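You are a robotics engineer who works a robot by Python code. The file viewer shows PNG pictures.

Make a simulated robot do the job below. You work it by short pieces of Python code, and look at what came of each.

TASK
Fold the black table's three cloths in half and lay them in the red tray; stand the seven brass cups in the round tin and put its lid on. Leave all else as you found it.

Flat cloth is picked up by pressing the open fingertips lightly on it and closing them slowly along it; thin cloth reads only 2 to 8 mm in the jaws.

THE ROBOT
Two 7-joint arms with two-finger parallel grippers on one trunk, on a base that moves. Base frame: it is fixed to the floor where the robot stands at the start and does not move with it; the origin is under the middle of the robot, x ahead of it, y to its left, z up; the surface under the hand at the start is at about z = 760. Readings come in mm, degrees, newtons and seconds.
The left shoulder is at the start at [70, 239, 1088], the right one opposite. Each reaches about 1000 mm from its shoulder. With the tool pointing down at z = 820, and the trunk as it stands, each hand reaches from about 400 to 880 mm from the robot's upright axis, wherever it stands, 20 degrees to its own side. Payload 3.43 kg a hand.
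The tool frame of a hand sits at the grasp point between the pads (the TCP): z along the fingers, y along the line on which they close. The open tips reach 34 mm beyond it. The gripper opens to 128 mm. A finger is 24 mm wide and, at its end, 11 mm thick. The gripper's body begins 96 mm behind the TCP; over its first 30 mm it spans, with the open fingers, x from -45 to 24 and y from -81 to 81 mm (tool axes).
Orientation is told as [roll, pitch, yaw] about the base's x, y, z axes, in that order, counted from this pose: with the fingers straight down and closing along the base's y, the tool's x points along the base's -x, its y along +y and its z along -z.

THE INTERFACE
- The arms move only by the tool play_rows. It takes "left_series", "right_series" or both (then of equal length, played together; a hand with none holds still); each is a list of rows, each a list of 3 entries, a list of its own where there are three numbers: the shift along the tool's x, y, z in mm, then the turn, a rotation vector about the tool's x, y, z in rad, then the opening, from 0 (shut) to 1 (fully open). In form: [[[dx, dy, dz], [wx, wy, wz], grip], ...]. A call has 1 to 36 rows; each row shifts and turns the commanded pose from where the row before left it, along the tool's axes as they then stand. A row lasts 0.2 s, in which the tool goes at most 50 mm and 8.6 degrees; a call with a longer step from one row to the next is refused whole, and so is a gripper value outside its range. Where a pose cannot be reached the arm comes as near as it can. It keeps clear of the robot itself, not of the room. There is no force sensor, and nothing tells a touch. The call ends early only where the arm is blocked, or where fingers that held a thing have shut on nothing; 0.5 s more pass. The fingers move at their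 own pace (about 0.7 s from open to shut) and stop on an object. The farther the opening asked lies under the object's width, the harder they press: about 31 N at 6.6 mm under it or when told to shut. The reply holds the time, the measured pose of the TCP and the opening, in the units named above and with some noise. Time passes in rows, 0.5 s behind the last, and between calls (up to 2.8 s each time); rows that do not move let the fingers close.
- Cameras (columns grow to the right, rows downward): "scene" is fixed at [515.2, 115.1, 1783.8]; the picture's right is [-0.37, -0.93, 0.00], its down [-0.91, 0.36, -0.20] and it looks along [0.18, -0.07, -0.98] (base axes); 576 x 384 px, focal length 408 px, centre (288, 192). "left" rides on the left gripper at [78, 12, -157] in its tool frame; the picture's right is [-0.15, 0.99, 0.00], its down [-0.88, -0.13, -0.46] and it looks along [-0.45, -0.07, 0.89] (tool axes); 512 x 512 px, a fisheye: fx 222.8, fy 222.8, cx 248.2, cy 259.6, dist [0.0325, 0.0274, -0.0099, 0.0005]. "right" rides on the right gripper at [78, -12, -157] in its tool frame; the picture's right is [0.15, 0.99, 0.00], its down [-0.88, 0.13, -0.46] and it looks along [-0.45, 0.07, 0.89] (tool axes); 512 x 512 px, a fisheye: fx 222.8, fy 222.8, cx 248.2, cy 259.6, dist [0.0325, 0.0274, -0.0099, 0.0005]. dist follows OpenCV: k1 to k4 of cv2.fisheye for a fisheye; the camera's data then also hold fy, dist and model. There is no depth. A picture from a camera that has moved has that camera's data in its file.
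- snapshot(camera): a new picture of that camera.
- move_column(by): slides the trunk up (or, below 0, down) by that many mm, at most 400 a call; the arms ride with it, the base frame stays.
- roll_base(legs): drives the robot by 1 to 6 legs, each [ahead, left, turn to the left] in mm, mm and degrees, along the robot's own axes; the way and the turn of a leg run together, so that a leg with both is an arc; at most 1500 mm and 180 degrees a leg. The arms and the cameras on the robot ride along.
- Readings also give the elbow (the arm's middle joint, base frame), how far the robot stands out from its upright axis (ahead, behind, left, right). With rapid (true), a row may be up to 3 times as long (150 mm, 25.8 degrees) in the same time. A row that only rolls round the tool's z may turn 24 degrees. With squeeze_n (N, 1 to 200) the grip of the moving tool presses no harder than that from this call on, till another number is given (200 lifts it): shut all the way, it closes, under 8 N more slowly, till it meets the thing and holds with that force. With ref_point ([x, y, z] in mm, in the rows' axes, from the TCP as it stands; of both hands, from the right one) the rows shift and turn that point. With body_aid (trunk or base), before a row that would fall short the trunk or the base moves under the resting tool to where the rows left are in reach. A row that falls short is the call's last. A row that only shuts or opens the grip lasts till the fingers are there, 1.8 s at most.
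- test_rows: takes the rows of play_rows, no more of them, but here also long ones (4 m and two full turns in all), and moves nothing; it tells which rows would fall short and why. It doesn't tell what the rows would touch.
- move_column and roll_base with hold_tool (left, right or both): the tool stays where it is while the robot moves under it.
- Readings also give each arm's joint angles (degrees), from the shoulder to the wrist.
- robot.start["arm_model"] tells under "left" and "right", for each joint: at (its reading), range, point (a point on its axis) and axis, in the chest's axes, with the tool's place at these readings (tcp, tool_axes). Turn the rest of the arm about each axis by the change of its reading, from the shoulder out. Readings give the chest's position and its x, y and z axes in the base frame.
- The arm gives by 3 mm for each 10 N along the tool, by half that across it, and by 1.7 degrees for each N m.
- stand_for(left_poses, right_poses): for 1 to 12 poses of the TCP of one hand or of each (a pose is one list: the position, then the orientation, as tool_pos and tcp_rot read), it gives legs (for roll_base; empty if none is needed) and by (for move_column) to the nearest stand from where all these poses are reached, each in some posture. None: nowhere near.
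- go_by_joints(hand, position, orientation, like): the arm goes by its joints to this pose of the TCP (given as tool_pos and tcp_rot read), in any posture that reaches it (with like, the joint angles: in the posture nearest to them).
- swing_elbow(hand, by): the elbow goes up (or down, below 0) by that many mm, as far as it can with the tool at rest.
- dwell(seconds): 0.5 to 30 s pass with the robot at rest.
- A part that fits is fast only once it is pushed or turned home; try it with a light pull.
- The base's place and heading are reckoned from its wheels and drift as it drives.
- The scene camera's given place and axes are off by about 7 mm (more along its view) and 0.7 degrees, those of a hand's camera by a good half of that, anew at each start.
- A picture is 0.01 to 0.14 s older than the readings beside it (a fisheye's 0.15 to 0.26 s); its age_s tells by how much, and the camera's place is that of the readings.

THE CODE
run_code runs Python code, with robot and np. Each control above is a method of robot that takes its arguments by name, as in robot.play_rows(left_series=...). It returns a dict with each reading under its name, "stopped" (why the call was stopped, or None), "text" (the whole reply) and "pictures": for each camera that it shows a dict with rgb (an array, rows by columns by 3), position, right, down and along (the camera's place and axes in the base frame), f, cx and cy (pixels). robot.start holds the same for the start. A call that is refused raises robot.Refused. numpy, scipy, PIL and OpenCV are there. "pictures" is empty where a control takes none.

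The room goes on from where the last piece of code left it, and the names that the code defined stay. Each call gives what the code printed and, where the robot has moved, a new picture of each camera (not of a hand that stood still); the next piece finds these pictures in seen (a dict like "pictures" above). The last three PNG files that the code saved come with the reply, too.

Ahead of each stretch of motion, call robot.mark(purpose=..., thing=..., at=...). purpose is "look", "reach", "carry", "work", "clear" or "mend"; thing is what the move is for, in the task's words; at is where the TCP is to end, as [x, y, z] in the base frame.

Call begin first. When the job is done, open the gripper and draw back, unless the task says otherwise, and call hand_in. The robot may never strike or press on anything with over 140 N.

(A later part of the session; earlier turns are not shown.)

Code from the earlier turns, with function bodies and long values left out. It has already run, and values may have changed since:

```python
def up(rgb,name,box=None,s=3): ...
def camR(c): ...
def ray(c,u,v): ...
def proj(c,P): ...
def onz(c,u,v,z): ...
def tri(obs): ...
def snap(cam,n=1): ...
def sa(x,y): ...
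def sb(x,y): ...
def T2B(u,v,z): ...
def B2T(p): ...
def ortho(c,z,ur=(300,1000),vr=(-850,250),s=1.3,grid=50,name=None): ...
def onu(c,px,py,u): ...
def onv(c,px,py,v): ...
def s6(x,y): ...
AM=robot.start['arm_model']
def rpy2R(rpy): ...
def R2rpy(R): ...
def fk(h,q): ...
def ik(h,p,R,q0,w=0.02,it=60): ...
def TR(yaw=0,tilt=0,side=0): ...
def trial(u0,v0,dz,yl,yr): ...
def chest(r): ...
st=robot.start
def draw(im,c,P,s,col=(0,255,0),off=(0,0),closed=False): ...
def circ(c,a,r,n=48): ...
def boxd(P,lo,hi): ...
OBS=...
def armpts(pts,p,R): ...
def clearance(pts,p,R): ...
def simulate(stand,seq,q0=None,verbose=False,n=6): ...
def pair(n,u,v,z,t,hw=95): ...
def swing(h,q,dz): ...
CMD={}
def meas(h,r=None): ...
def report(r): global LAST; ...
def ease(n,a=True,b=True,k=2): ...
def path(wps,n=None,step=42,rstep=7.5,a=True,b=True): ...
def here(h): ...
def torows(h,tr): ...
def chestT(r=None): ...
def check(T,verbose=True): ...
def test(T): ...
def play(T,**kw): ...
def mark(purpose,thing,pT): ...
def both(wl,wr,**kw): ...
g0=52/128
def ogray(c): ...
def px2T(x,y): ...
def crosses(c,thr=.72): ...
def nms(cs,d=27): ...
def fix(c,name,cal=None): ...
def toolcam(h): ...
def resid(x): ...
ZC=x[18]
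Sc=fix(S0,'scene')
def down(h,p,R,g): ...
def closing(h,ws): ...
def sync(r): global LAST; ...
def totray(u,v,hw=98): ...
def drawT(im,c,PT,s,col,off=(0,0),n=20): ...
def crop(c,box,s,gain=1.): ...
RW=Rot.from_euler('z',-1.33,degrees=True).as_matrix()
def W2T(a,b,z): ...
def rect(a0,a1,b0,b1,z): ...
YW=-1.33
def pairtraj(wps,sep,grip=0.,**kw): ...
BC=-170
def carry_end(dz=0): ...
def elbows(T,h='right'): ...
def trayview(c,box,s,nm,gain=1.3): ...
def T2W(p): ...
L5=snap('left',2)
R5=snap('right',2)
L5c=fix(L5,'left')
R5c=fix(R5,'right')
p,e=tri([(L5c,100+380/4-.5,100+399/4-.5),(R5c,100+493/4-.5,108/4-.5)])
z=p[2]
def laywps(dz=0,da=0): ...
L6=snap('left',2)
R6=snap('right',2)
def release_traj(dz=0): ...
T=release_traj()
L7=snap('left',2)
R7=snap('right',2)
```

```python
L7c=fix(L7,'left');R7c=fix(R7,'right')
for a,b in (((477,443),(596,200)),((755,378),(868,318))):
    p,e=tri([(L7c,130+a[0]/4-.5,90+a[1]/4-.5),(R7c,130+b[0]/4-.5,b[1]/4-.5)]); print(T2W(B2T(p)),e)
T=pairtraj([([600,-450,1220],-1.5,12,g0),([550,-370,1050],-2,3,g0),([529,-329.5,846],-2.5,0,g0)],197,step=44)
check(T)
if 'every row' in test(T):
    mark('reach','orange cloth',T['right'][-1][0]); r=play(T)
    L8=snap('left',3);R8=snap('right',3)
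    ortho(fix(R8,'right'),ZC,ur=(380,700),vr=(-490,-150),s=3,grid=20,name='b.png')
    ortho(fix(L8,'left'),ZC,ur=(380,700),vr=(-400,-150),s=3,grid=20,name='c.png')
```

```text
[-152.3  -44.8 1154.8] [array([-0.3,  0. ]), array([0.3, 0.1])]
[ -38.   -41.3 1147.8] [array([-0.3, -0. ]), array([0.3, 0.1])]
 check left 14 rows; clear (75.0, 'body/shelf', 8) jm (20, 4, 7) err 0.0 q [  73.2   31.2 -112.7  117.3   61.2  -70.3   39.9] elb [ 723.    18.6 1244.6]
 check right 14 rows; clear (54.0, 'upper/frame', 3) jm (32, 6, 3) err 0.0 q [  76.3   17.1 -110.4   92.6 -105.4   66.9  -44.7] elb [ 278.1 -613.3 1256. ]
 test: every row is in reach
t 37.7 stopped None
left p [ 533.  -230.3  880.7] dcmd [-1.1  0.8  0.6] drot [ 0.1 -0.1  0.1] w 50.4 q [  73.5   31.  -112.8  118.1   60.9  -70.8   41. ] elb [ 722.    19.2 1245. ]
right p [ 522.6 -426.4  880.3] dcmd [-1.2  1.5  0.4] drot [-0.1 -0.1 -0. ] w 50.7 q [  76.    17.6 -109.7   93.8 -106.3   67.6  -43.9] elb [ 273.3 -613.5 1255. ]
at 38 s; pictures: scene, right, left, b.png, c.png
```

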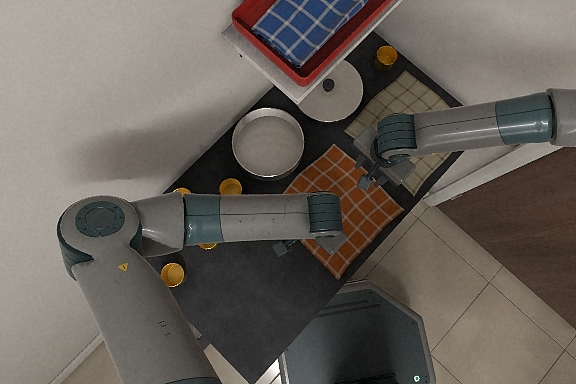

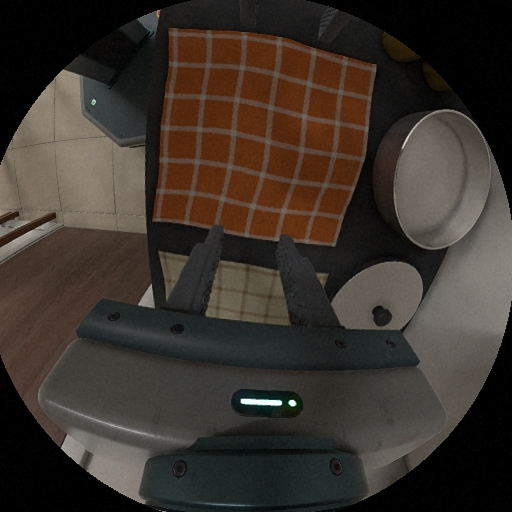

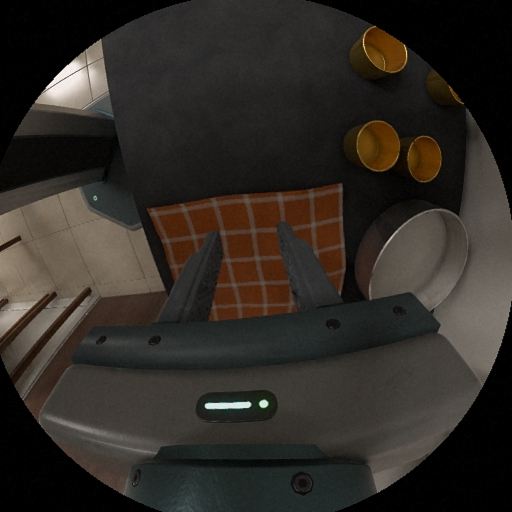

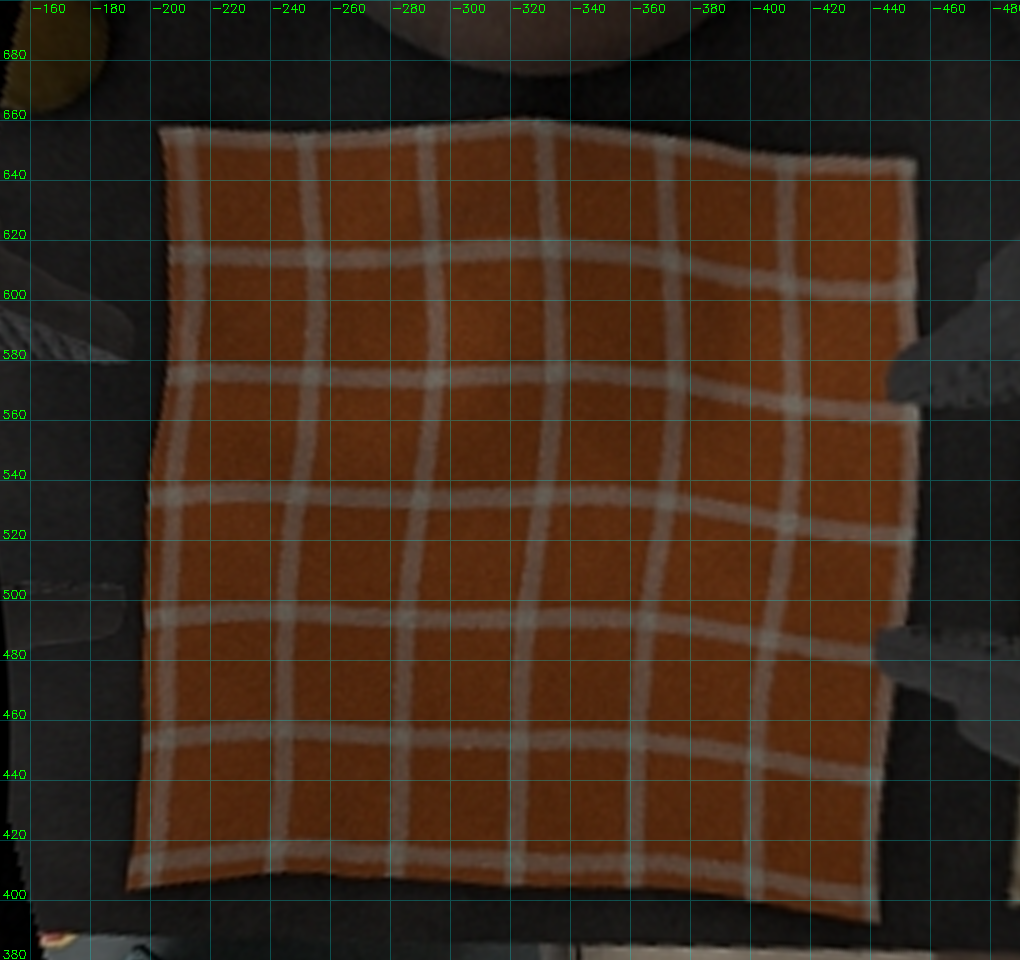

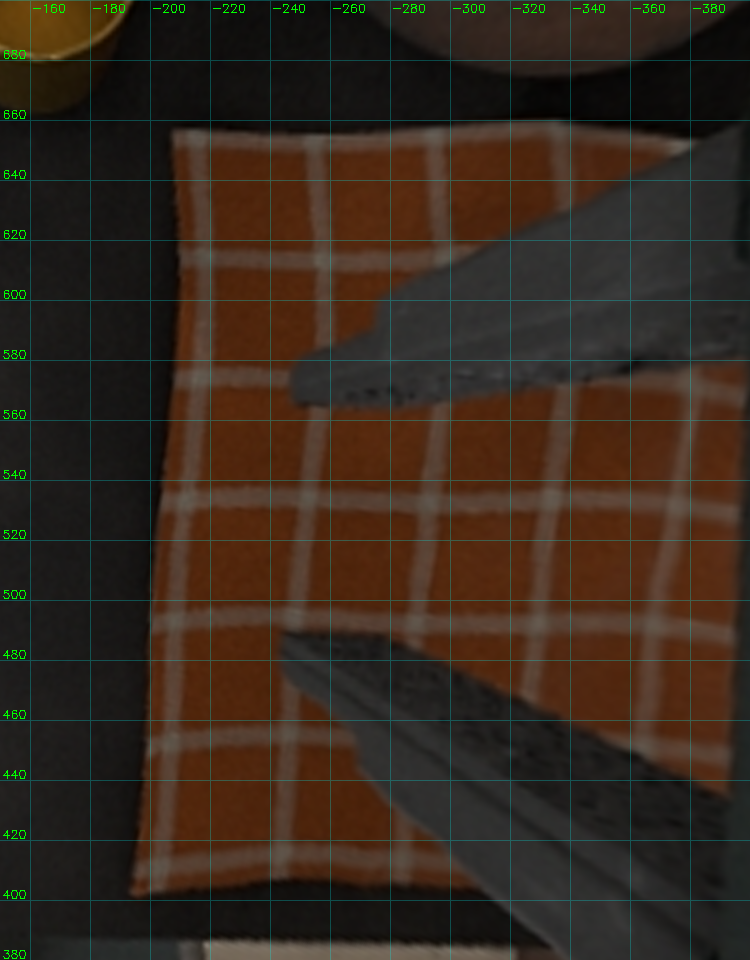

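```python
pl=np.array([532.2,-231,793.]); pr=np.array([522.9,-428,792.7]); Rb=TR(-92.7)
T={'left':down('left',pl,Rb,g0),'right':down('right',pr,Rb,g0)}
mark('reach','orange cloth',pr); r=play(T)
if all(0.9<meas(h)[0][2]-CMD[h][0][2]<5 for h in AM):
    mark('work','orange cloth',pr); r=play({h:closing(h,[45,38,31,24,17,10,0]) for h in AM})
    R9=snap('right',2);L9=snap('left',2)
    ortho(fix(R9,'right'),ZC,ur=(380,700),vr=(-490,-150),s=3,grid=20,name='b.png'); up(L9['rgb'],'c.png',(110,140,410,360),4)
```

```text
t 39.3 stopped None
left p [ 530.9 -230.4  795.6] dcmd [-1.3  0.6  2.6] drot [ 0.1 -0.2  0.3] w 50.4 q [  65.4   28.4 -114.8  107.9   54.6  -65.3   38.3] elb [ 700.6   13.8 1192. ]
right p [ 521.4 -426.5  795.5] dcmd [-1.5  1.5  2.8] drot [0.  0.  0.2] w 50.7 q [  69.    14.6 -112.7   83.7 -109.9   61.4  -47.2] elb [ 276.3 -588.4 1205. ]
t 42.0 stopped None
left p [ 530.9 -230.8  795.5] dcmd [-1.3  0.2  2.5] drot [ 0.1 -0.1  0.1] w 2.4 q [  65.4   28.4 -114.8  107.8   54.7  -65.2   38.1] elb [ 700.6   13.8 1192. ]
right p [ 522.2 -426.2  795.5] dcmd [-0.7  1.8  2.8] drot [ 0.1 -0.1  0.3] w 2.7 q [  69.    14.6 -112.7   83.7 -110.    61.3  -47.3] elb [ 277.2 -588.8 1204. ]
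at 42 s; pictures: scene, right, left, b.png, c.png
```

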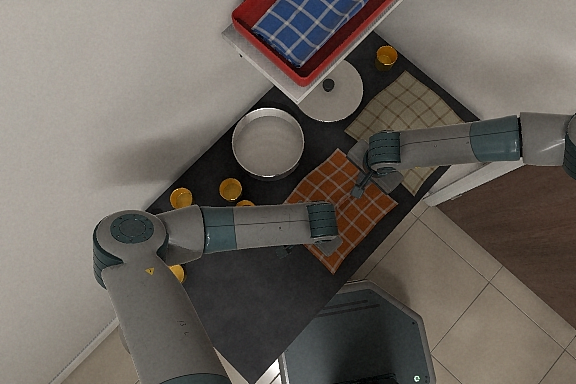

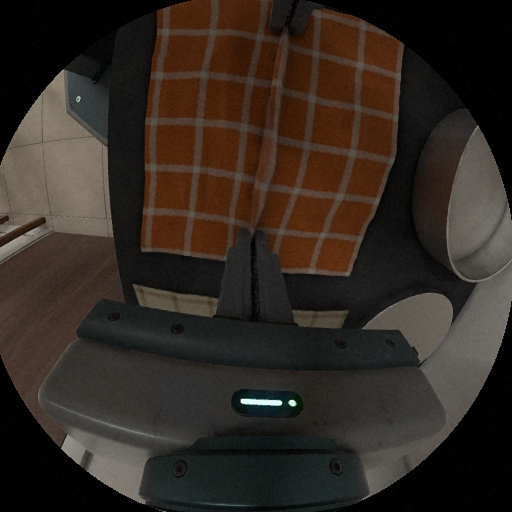

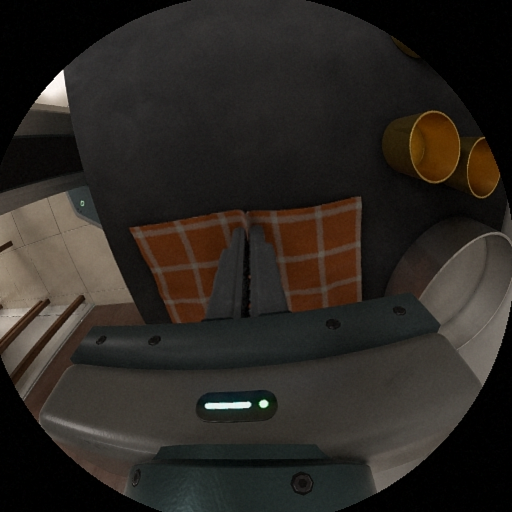

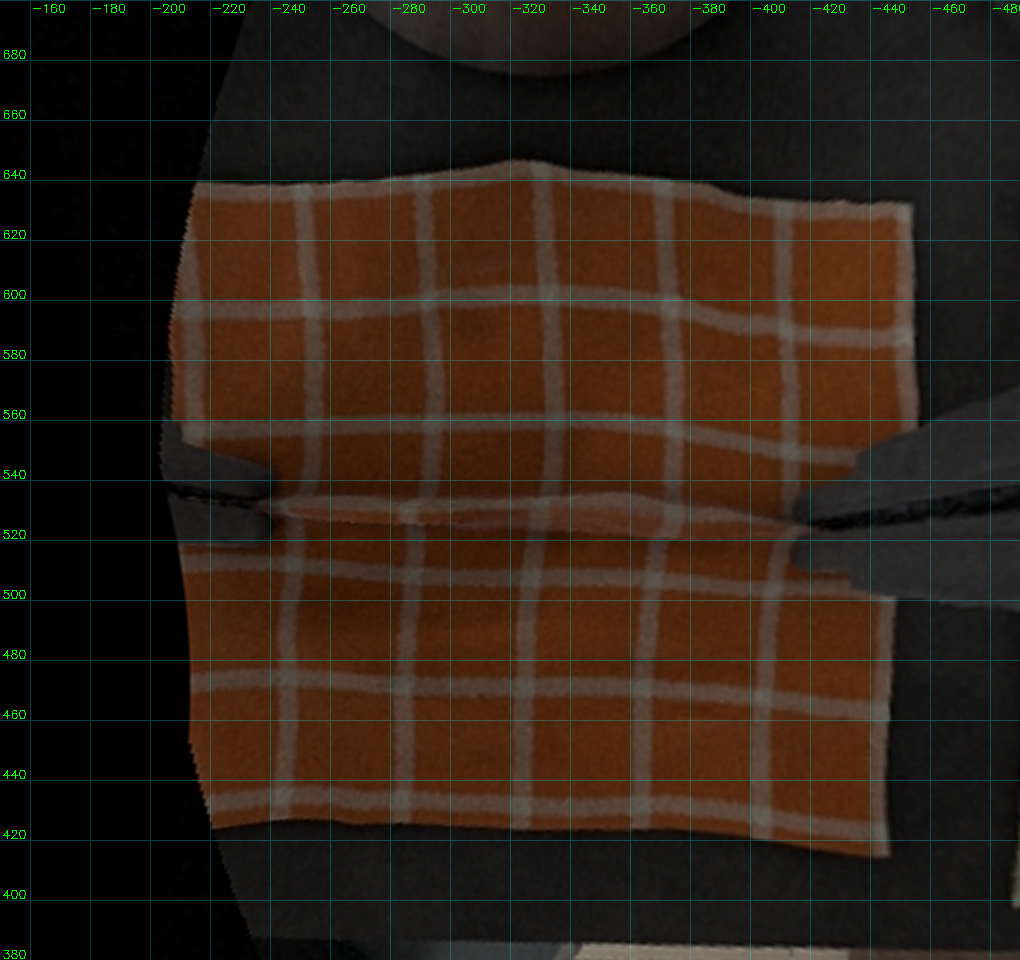

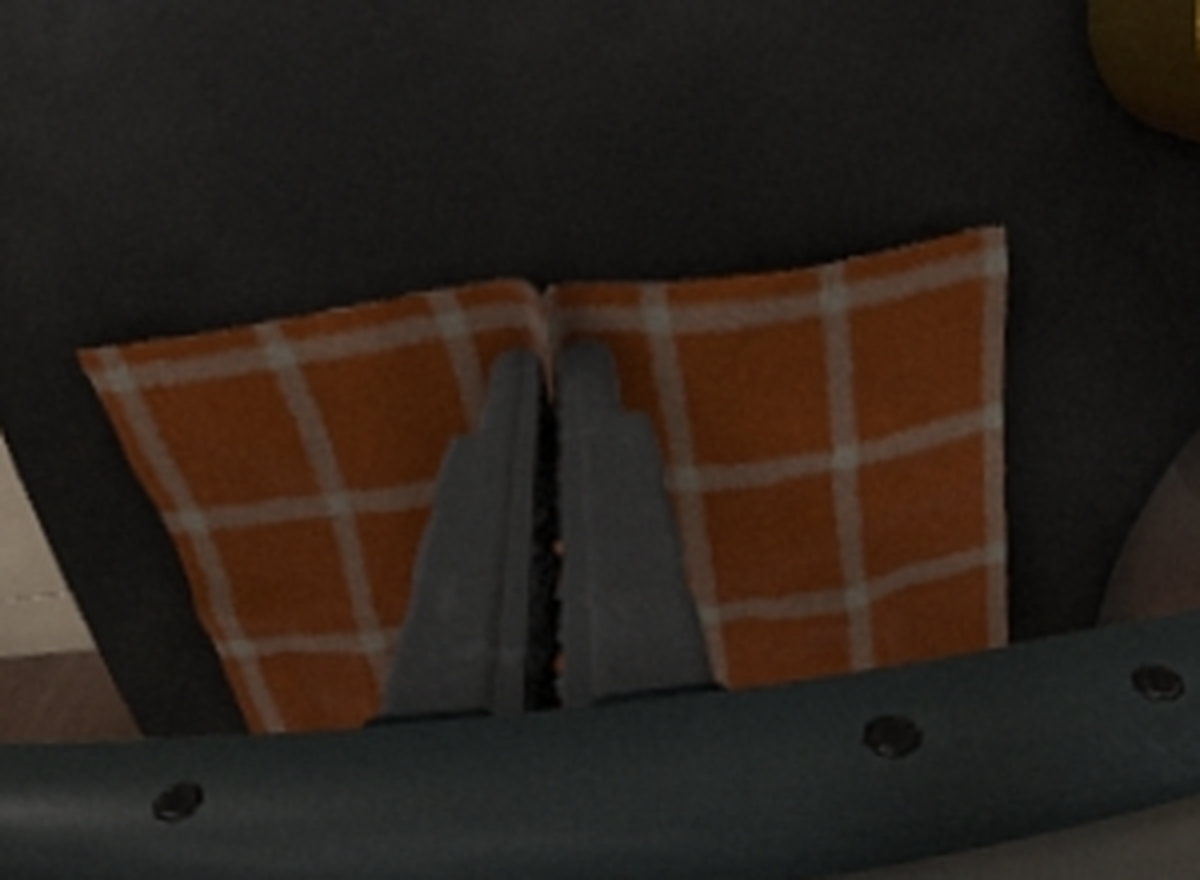

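```python
def carry_end(dz=0): return [(W2T(-185,BC+15,1302),YW,33),(W2T(-75,BC,1298),YW,39),(W2T(-36,BC,1270+dz),YW,39)]
T=pairtraj([([529,-332,800],-2.6,0),([535,-340,900],-2.5,1),([575,-380,1120],-2,10),([635,-440,1275],-1.5,23)]+carry_end(),197,step=36,rstep=6)
check(T)
if 'every row' in test(T):
    mark('carry','orange cloth',T['right'][-1][0]); r=play(T)
    L10=snap('left',1);R10=snap('right',1)
    trayview(fix(L10,'left'),(130,130,330,330),5,'a.png'); trayview(fix(R10,'right'),(100,0,400,350),3,'b.png')
```

```text
check left 25 rows; clear (51.0, 'body/back', 24) jm (15, 6, 16) err 0.0 q [ 109.4   16.9 -105.1   79.1   71.2  -89.6    7.6] elb [ 687.   -81.  1498.6]
 check right 25 rows; clear (55.0, 'body/back', 24) jm (30, 2, 24) err 0.0 q [ 97.1   6.7 -84.6  41.1 -88.4  60.5 -92.5] elb [ 342.6 -562.9 1424.1]
 test: every row is in reach
t 47.6 stopped None
left p [ 823.  -421.2 1298.2] dcmd [-1.9  0.8  1.7] drot [-0.2 -0.1 -0.2] w 2.4 q [ 110.4   17.7 -105.1   81.5   71.5  -90.1    9. ] elb [ 687.7  -74.1 1504. ]
right p [ 818.8 -617.9 1297.2] dcmd [-1.6  1.4  0.9] drot [ 0.   0.1 -0.1] w 2.4 q [ 97.5   8.4 -84.1  45.5 -90.2  61.  -89.3] elb [ 333.7 -572.5 1426. ]
at 48 s; pictures: scene, right, left, a.png, b.png
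```

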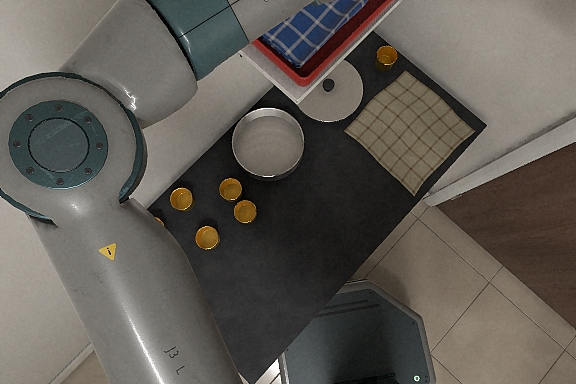

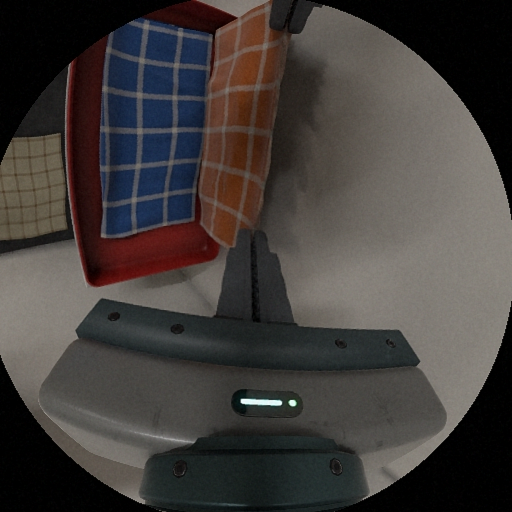

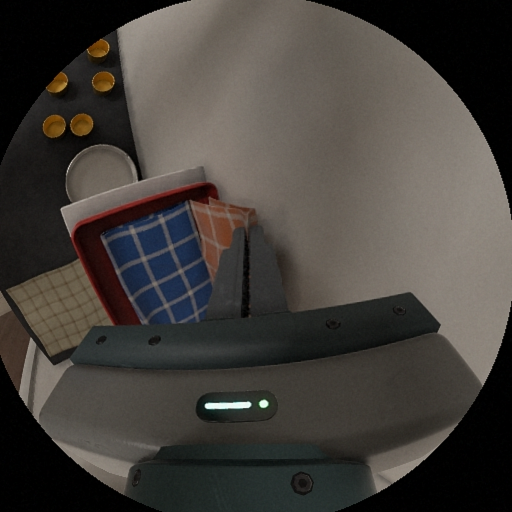

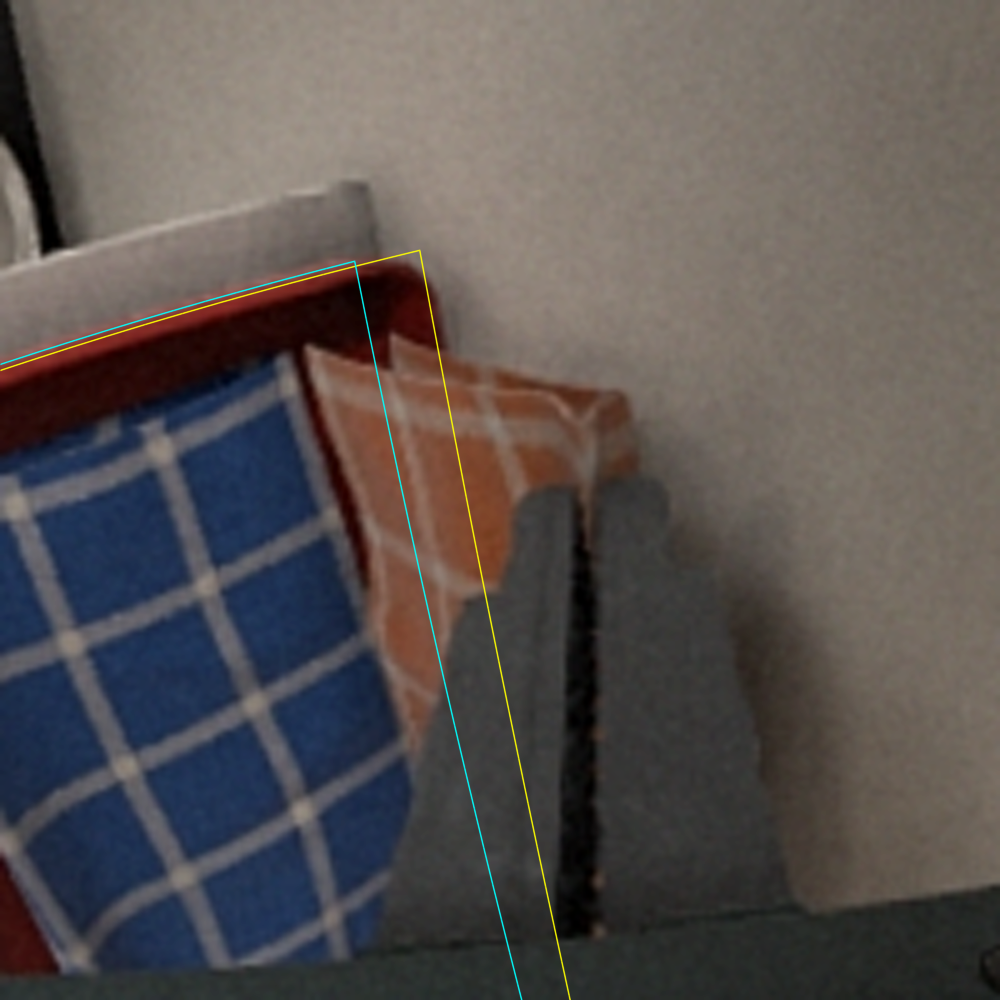

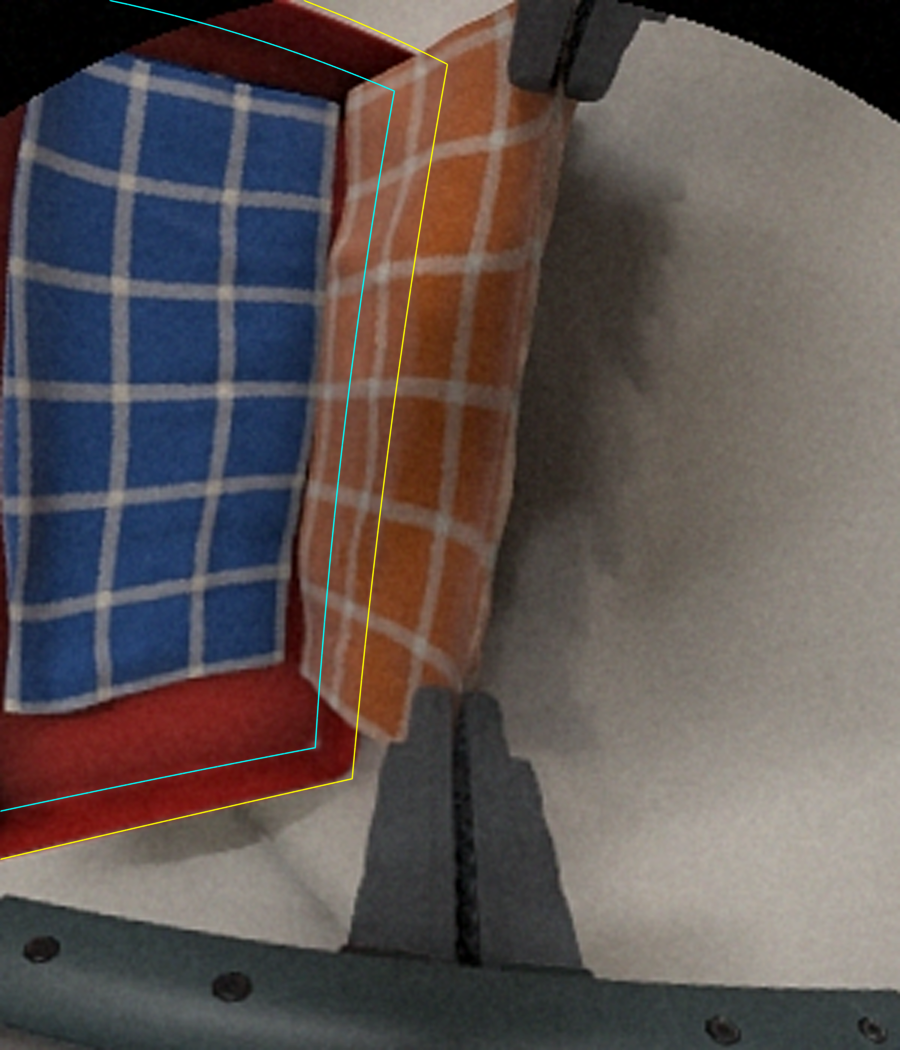

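```python
def laywps(d0=0,d1=0,da=0):
    L=((-29,1253,39),(-41,1244,38),(-60,1235,36),(-82,1218,33),(-102,1198,29),(-122,1178,25),(-140,1160,22))
    return [(W2T(a+da*i/6,BC,z+d0+(d1-d0)*i/6),YW,t) for i,(a,z,t) in enumerate(L)]
T=pairtraj(laywps(2,10),197,step=15,rstep=4)
check(T)
mark('carry','orange cloth',T['right'][-1][0]); r=play(T)
L11=snap('left',2);R11=snap('right',2)
trayview(fix(L11,'left'),(180,140,400,340),5,'a.png',1.6); trayview(fix(R11,'right'),(180,0,450,330),4,'b.png',1.6)
```

```text
check left 13 rows; clear (44.0, 'body/back', 1) jm (25, 6, 4) err 0.0 q [ 102.7   17.7 -101.2   86.9   81.2  -89.2   15.6] elb [ 700.5  -86.2 1451.8]
 check right 13 rows; clear (49.0, 'body/back', 1) jm (29, 2, 1) err 0.0 q [ 94.5  15.6 -89.9  59.1 -89.7  71.5 -83. ] elb [ 299.1 -613.5 1399. ]
t 52.0 stopped None
left p [ 728.4 -419.3 1202.7] dcmd [-1.2  0.6  1. ] drot [ 0.   0.1 -0.3] w 2.4 q [ 103.    18.  -100.8   88.2   81.2  -89.7   16.2] elb [ 699.5  -81.9 1454. ]
right p [ 723.6 -615.7 1202.6] dcmd [-1.5  1.3  1.2] drot [ 0.1 -0.  -0.1] w 2.4 q [ 94.9  16.5 -89.7  61.2 -90.   71.7 -81.5] elb [ 292.1 -615.8 1402. ]
at 52 s; pictures: scene, right, left, a.png, b.png
```

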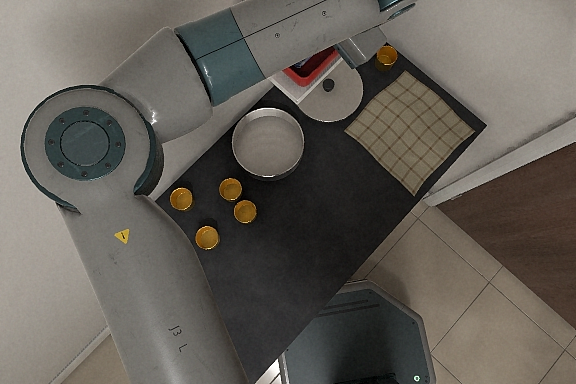

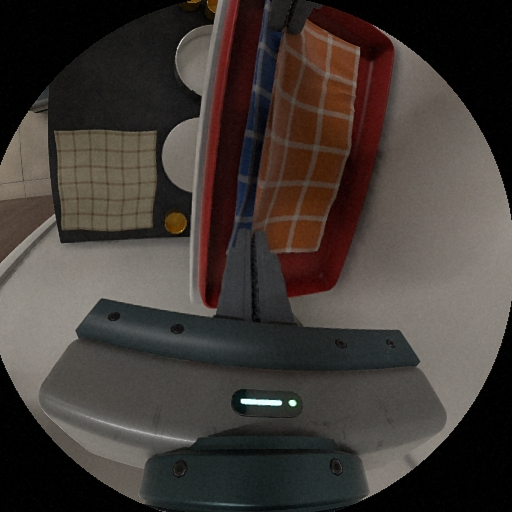

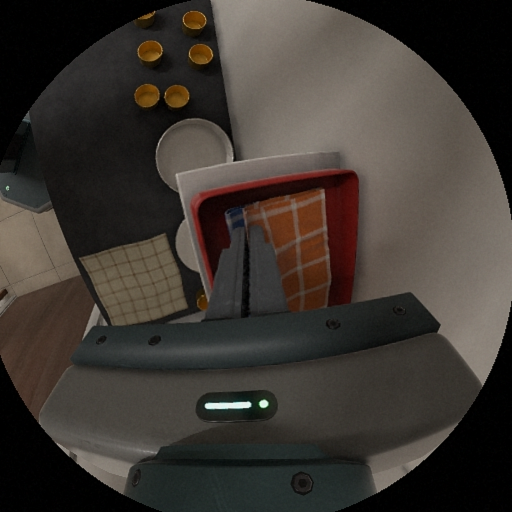

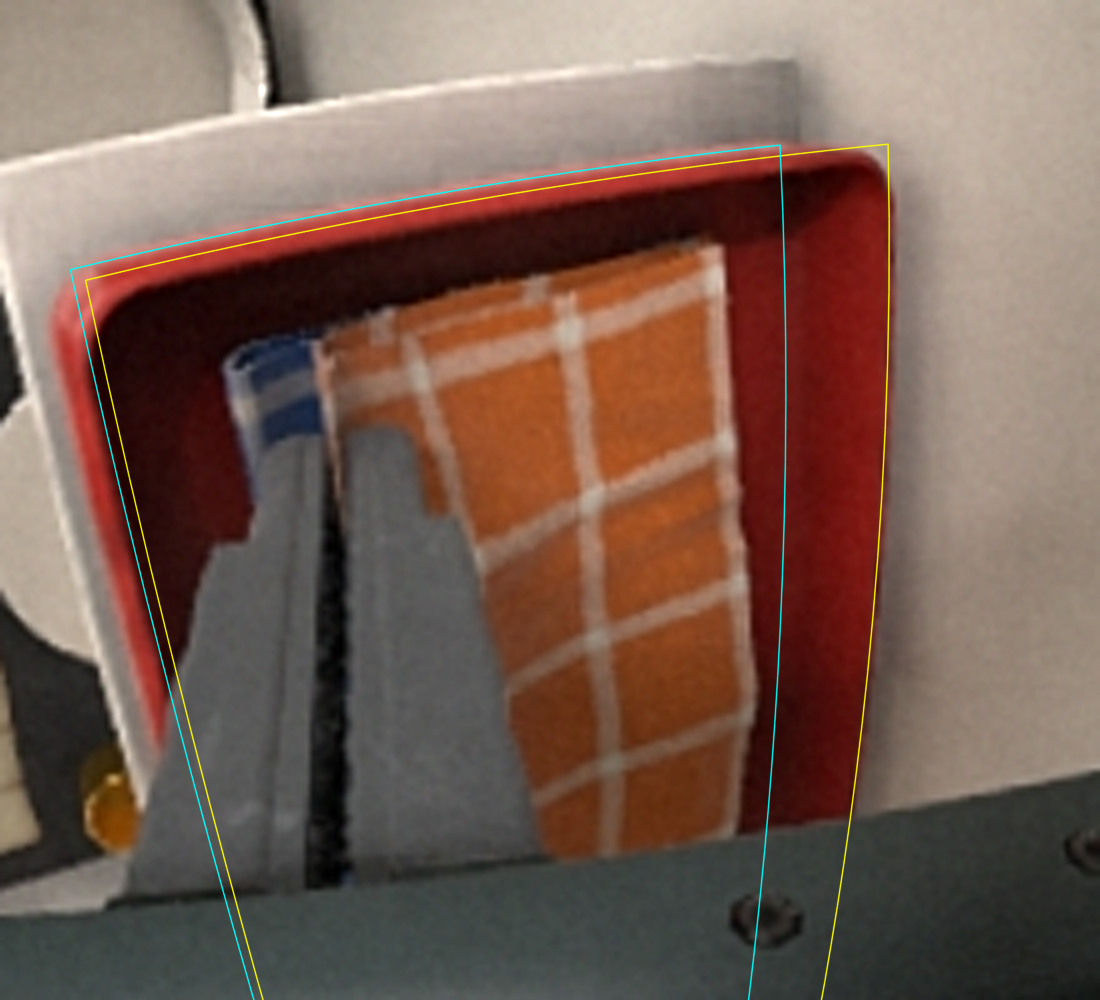

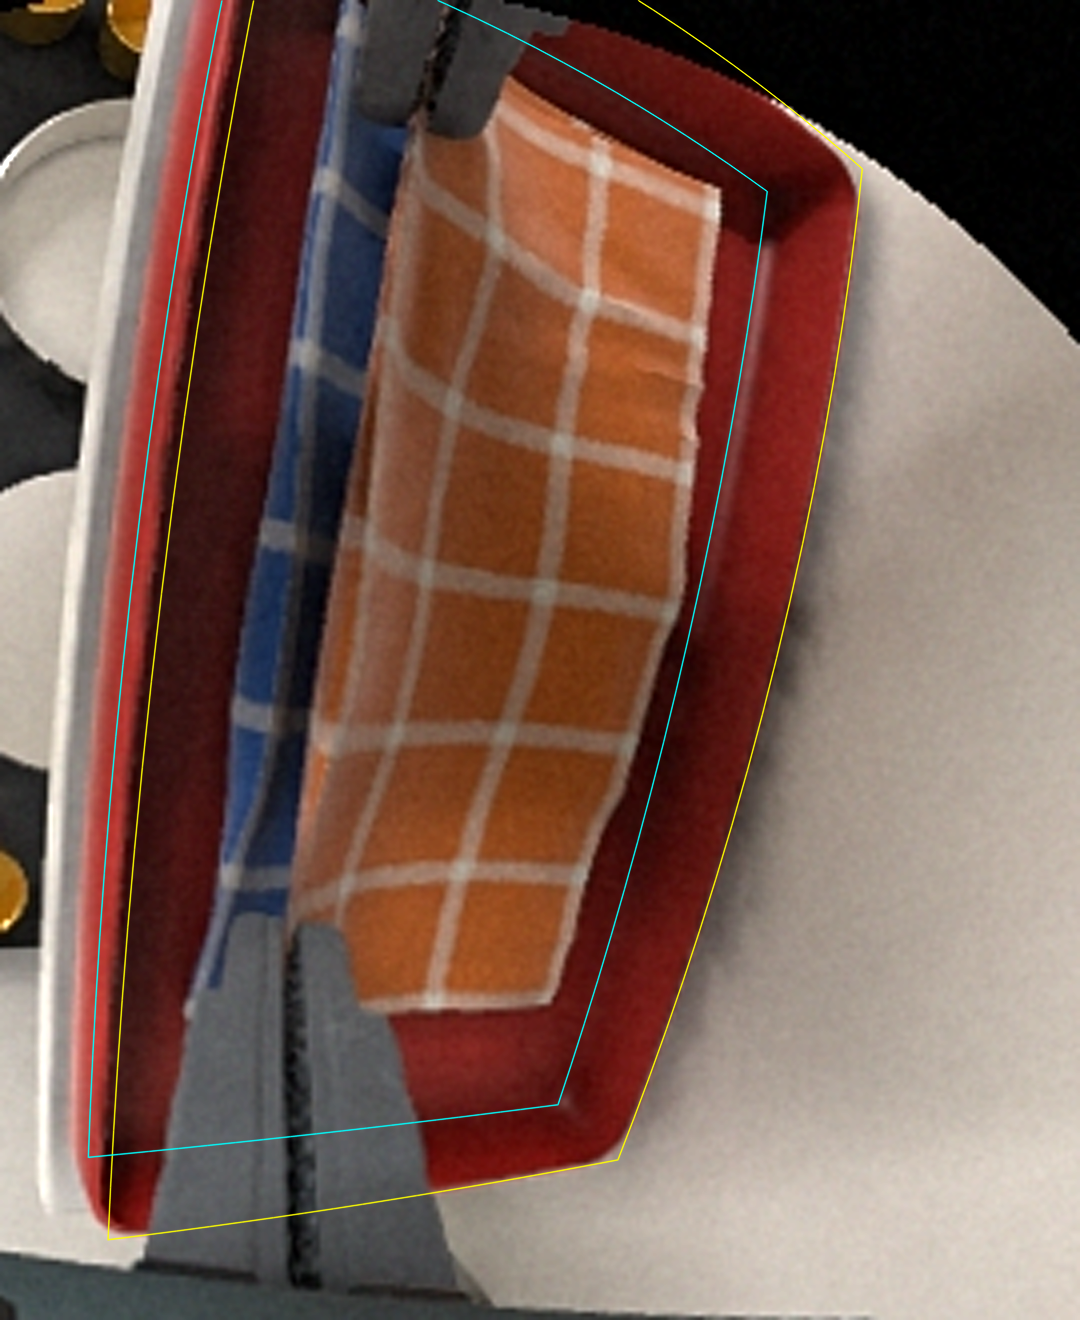

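```python
T=release_traj(10); check(T)
mark('clear','orange cloth',T['right'][-1][0]); r=play(T)
L12=snap('left',2);R12=snap('right',2)
trayview(fix(L12,'left'),(180,140,400,340),5,'a.png',1.6)
ortho(fix(R12,'right'),1154,ur=(680,900),vr=(-710,-350),s=3.5,grid=20,name='b.png')
ortho(fix(R12,'right'),ZC,ur=(360,800),vr=(-820,-440),s=2.5,grid=20,name='c.png')
p0=np.array(st['right_tool_pos']); Rr=rpy2R(st['right_tcp_rot'])
for zz in (110,130,150,170):
    print(zz,[Rr.T@(onz(Sc,x-.5,y-.5,p0[2]+zz)-p0) for x,y in ((427.4,200.3),(450.3,190.4))])
```

```text
check left 7 rows; clear (110.0, 'body/back', 0) jm (20, 6, 5) err 0.0 q [108.5  17.7 -96.6  90.6  88.6 -95.3  18. ] elb [ 691.2  -79.7 1495. ]
 check right 7 rows; clear (80.0, 'upper/frame', 6) jm (36, 6, 6) err 0.0 q [100.8  20.1 -88.4  67.8 -86.6  79.1 -78.5] elb [ 268.  -630.6 1443.7]
t 54.1 stopped None
left p [ 683.8 -407.3 1277.1] dcmd [-2.1  1.5  0. ] drot [-0.2 -0.1 -0.2] w 39.6 q [109.4  18.  -97.3  92.2  89.1 -94.7  19. ] elb [ 689.   -73.7 1502. ]
right p [ 679.3 -604.9 1277.4] dcmd [-2.1  1.1  0.6] drot [-0.1 -0.2 -0.2] w 39.0 q [101.8  20.9 -89.8  69.9 -85.9  78.1 -77. ] elb [ 260.2 -631.7 1451. ]
110 [array([ -42.8,   18.4, -110.1]), array([ -43.4,  -25.1, -110. ])]
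130 [array([ -42.1,   26.3, -130.1]), array([ -42.7,  -16. , -130. ])]
150 [array([ -41.4,   34.2, -150.1]), array([ -41.9,   -6.8, -150.1])]
170 [array([ -40.7,   42. , -170.1]), array([ -41.2,    2.3, -170.1])]
at 54 s; pictures: scene, right, left, a.png, b.png, c.png
```

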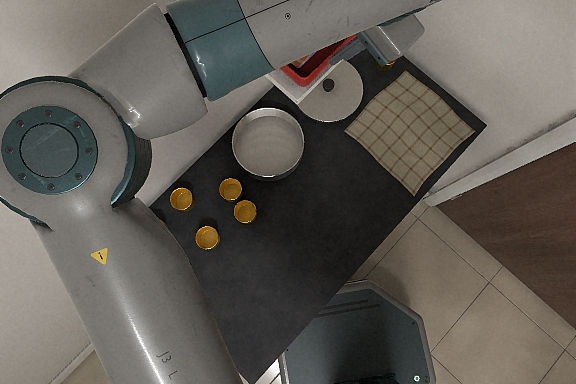

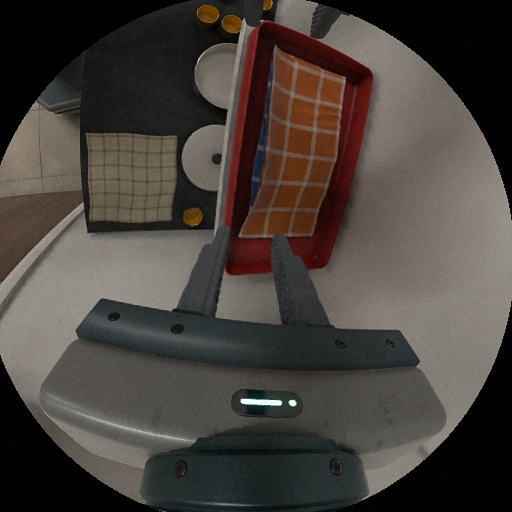

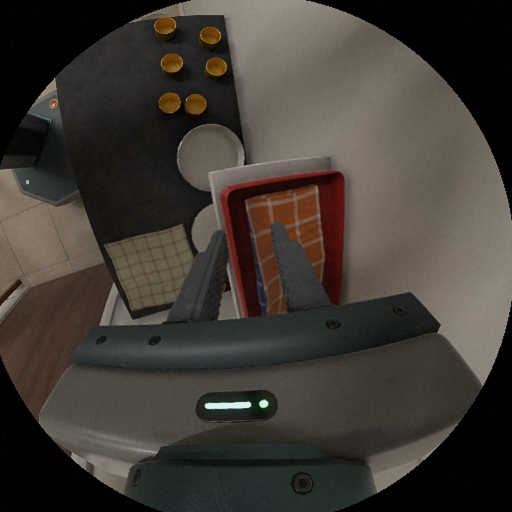

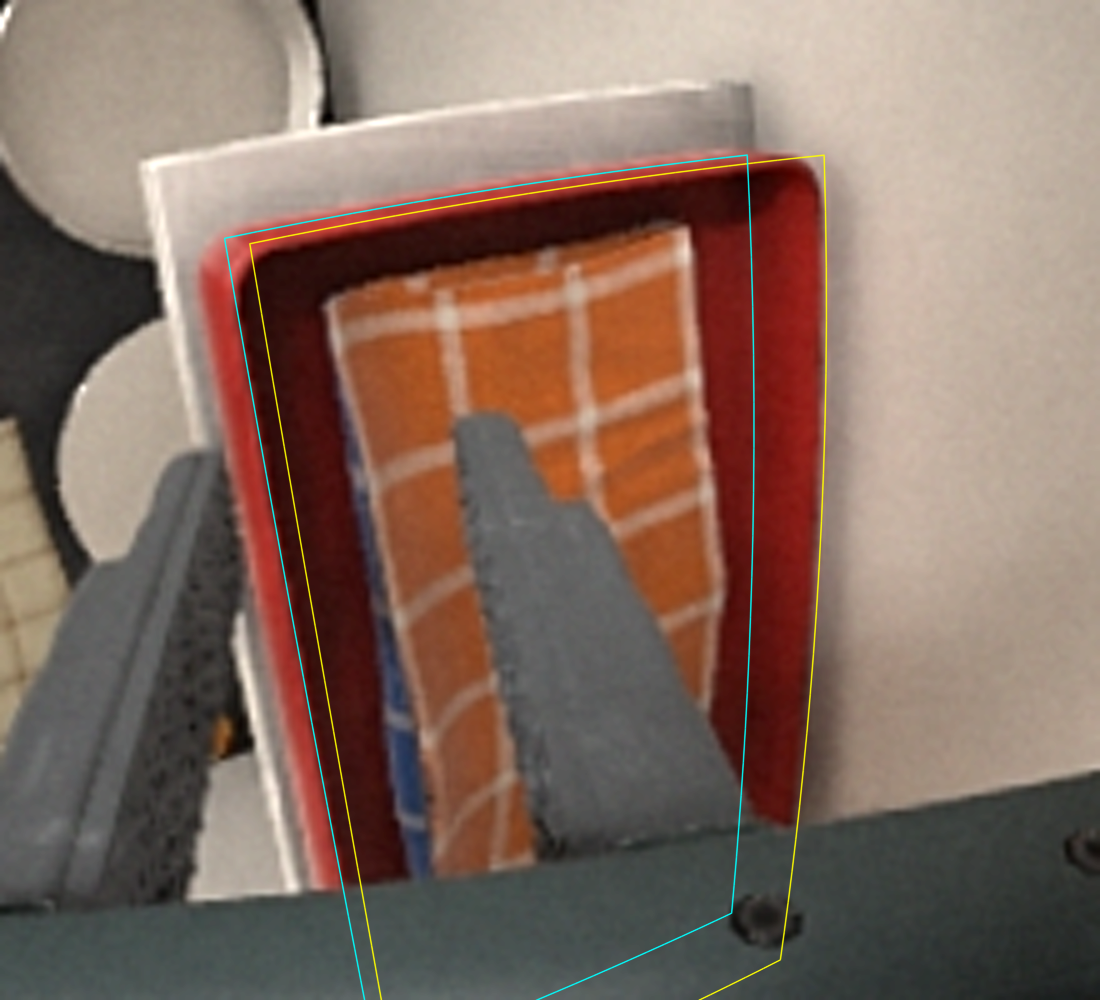

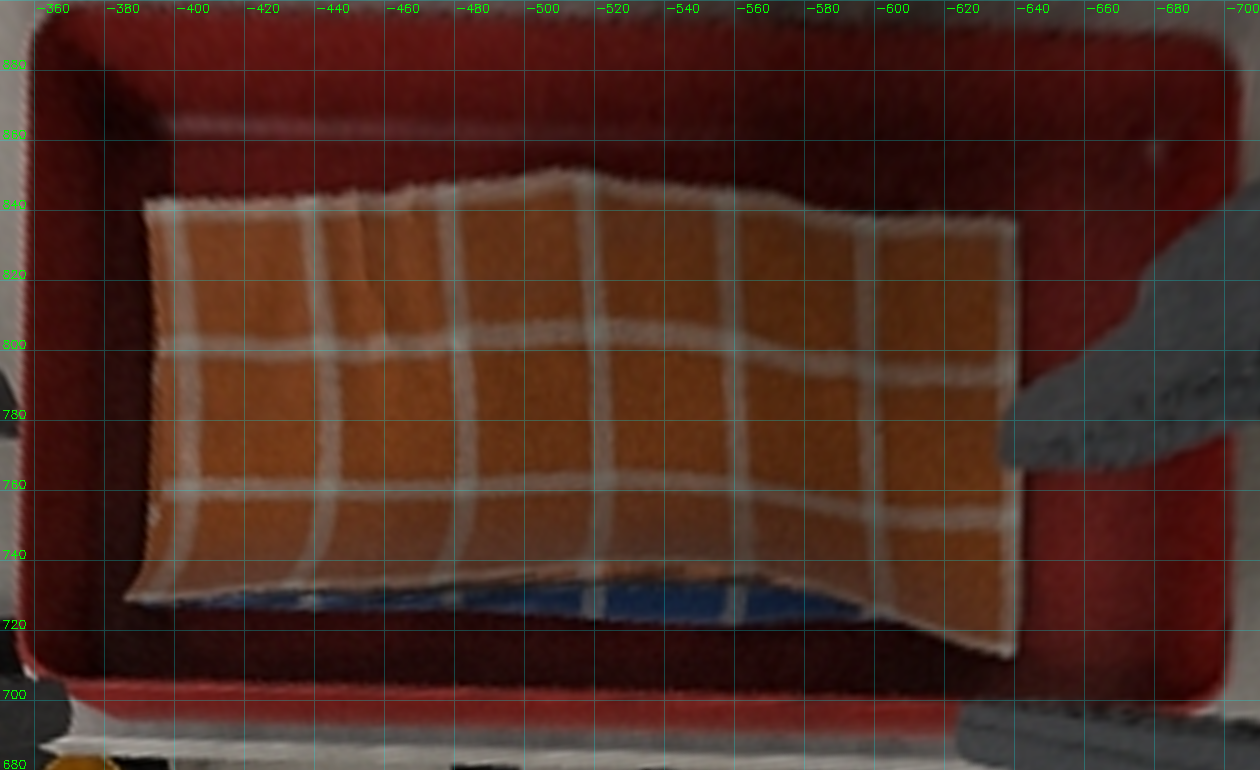

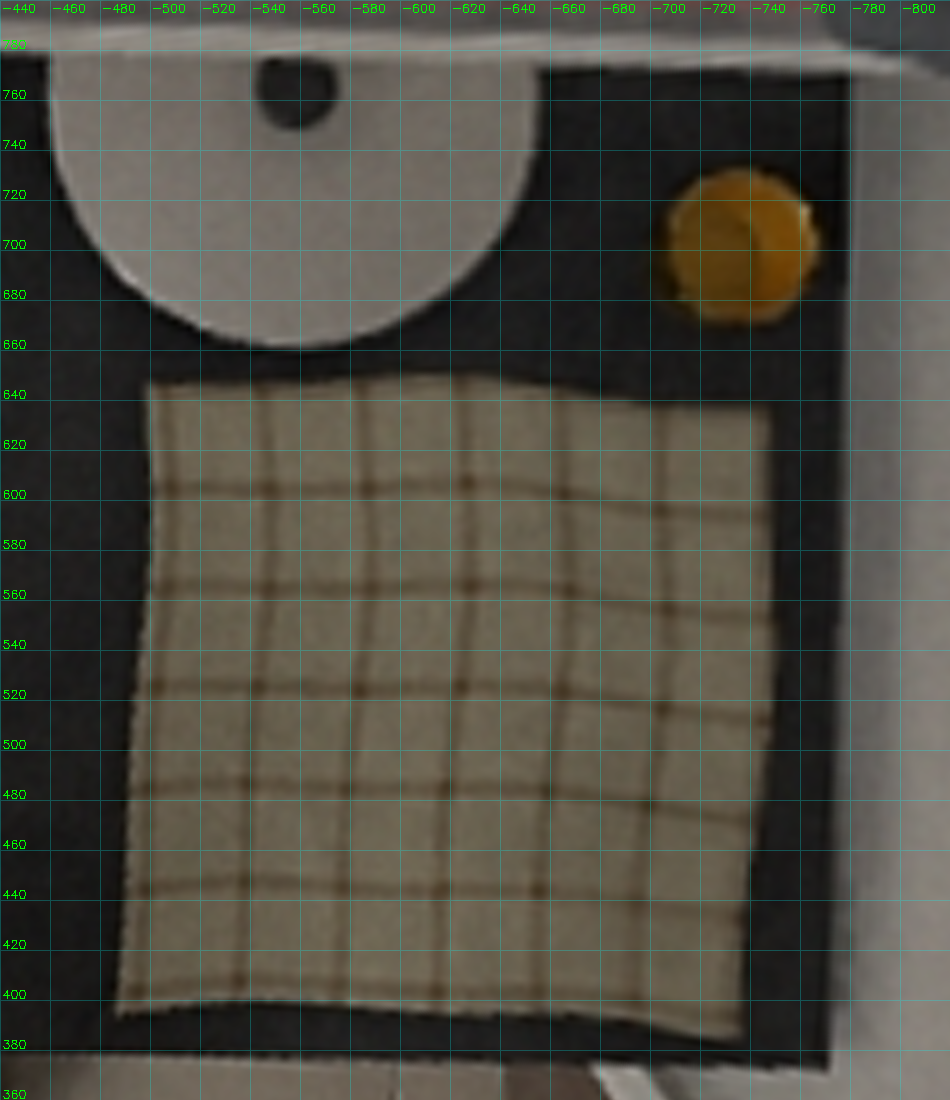

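```python
L12c=fix(L12,'left');R12c=fix(R12,'right')
px=proj(R12c,T2B(728.5,-386.5,1154)); p,e=tri([(L12c,180+328/5-.5,140+300/5-.5),(R12c,*px)]); print('fold corner',T2W(B2T(p)),e)
px=proj(R12c,T2B(735.5,-519.5,1154)); p,e=tri([(L12c,180+428/5-.5,140+742/5-.5),(R12c,*px)]); print('fold mid',T2W(B2T(p)),e)
px=proj(R12c,T2B(761,-481,1154)); print(px)
px=proj(R12c,T2B(843,-391.5,1154)); p,e=tri([(L12c,180+689/5-.5,140+226/5-.5),(R12c,*px)]); print('hem corner',T2W(B2T(p)),e)
_old=armpts
def armpts(pts,p,R):
    P,rad,nm=_old(pts,p,R); i=nm.index('conn'); P[i]=p+R@[-28,0,-140]; return P,rad,nm
OBS['side']=([280,-1000,0],[1500,-782,3000])
T=pairtraj([([605,-500,1215],-1.5,12,g0),([560,-530,1040],-2,3,g0),([522,-610,880],-2.5,0,g0),([518.5,-618.5,836],-2.7,0,g0)],197,step=44)
check(T); test(T); elbows(T)
```

```text
fold corner [-158.3  -42.1 1161.4] [array([ 0.4, -0. ]), array([-0.4, -0.1])]
fold mid [-152.1 -171.5 1171.9] [array([-0.4, -0. ]), array([0.5, 0.1])]
[288.1 121.9]
hem corner [ -42.6  -41.4 1155.5] [array([0.6, 0.1]), array([-0.6, -0.2])]
 check left 14 rows; clear (54.0, 'body/shelf', 7) jm (18, 2, 13) err 0.0 q [  72.4   -4.8 -105.8   61.    80.7  -69.4   15.5] elb [ 590.6 -212.4 1229.7]
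 check right 14 rows; clear (16.0, 'body/side', 13) jm (31, 6, 3) err 0.0 q [  73.4   27.2 -102.1   57.2  -92.3   65.5  -93.4] elb [ 213.2 -652.1 1246.4]
 test: every row is in reach
[ 668.1 -604.2 1275.5] [ 258.8 -635.2 1449.2] [101.7  21.4 -90.1  70.2 -85.3  79.2 -77.4] (76.0, 'upper/frame')
[ 641.6 -601.3 1270.4] [ 242.1 -645.9 1450.2] [102.   24.  -90.6  75.1 -84.8  80.9 -75.1] (65.0, 'upper/frame')
[ 604.1 -598.6 1255.4] [ 220.1 -659.2 1447.4] [102.   27.4 -91.6  81.4 -84.1  82.9 -72.4] (52.0, 'upper/frame')
[ 582.4 -600.5 1221.7] [ 212.5 -665.8 1434. ] [100.3  28.9 -93.3  84.  -84.3  83.7 -71.5] (45.0, 'upper/frame')
[ 572.9 -606.4 1181.2] [ 211.7 -669.1 1414.9] [ 97.6  29.3 -95.   84.2 -85.5  82.7 -71.8] (42.0, 'upper/frame')
[ 566.3 -613.8 1140.1] [ 212.1 -670.9 1394.5] [ 94.7  29.5 -96.6  83.5 -87.   81.3 -72.6] (40.0, 'upper/frame')
[ 559.9 -622.4 1099.1] [ 212.2 -671.8 1373.7] [ 91.8  29.6 -98.1  82.2 -88.6  79.5 -73.8] (39.0, 'upper/frame')
[ 551.2 -633.2 1059. ] [ 209.7 -672.9 1353. ] [ 88.9  29.9 -99.4  80.6 -90.1  77.5 -75.3] (38.0, 'upper/frame')
[ 541.3 -651.4 1022. ] [ 205.8 -673.6 1333.6] [  86.    30.3 -100.5   77.7  -91.1   75.5  -78.2] (38.0, 'upper/frame')
[ 531.9 -673.1  986.8] [ 203.2 -672.8 1314.6] [  83.3   30.5 -101.2   73.6  -91.7   73.5  -82. ] (39.0, 'upper/frame')
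[ 523.6 -694.   950.7] [ 203.1 -669.6 1294.5] [  80.3   30.1 -101.7   68.6  -92.    71.3  -86.2] (40.0, 'body/side')
[ 517.4 -709.1  911.5] [ 206.2 -663.  1271.7] [  77.    29.1 -102.    63.2  -92.3   68.6  -90. ] (24.0, 'body/side')
[ 514.8 -714.8  883.8] [ 210.4 -656.3 1255.1] [  74.6   27.9 -102.1   59.3  -92.4   66.5  -92.2] (18.0, 'body/side')
[ 513.9 -717.   869.8] [ 213.2 -652.1 1246.4] [  73.4   27.2 -102.1   57.2  -92.3   65.5  -93.4] (16.0, 'body/side')
at 54 s; pictures: scene
```

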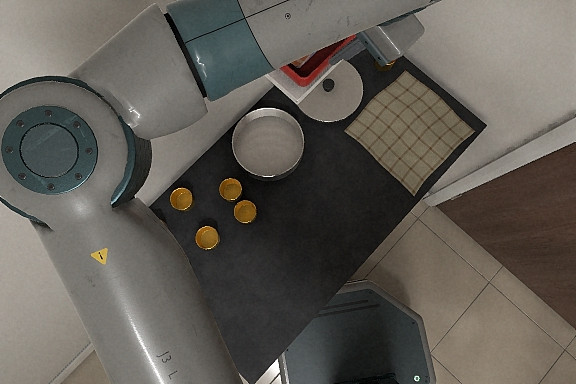

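```python
T=pairtraj([([607,-498,1215],-1.5,12,g0),([563,-526,1040],-2,3,g0),([524,-607,880],-2.5,0,g0),([518.5,-617,836],-2.7,0,g0)],197,step=42)
mark('reach','beige cloth',T['right'][-1][0]); r=play(T)
L13=snap('left',3);R13=snap('right',3)
ortho(fix(R13,'right'),ZC,ur=(370,690),vr=(-790,-450),s=3,grid=20,name='b.png')
ortho(fix(L13,'left'),ZC,ur=(370,690),vr=(-700,-450),s=3,grid=20,name='c.png')
```

```text
t 58.5 stopped None
left p [ 521.2 -518.2  870.5] dcmd [-1.9  0.3  0.4] drot [-0.1  0.  -0.1] w 50.4 q [  72.9   -4.1 -106.1   63.6   80.3  -69.2   17.3] elb [ 594.7 -207.1 1233. ]
right p [ 513.5 -714.7  870.3] dcmd [-0.4  0.8  0.5] drot [0.  0.  0.1] w 51.0 q [  73.5   28.2 -101.3   59.8  -93.8   66.   -91.7] elb [ 206.5 -653.8 1248. ]
at 59 s; pictures: scene, right, left, b.png, c.png
```

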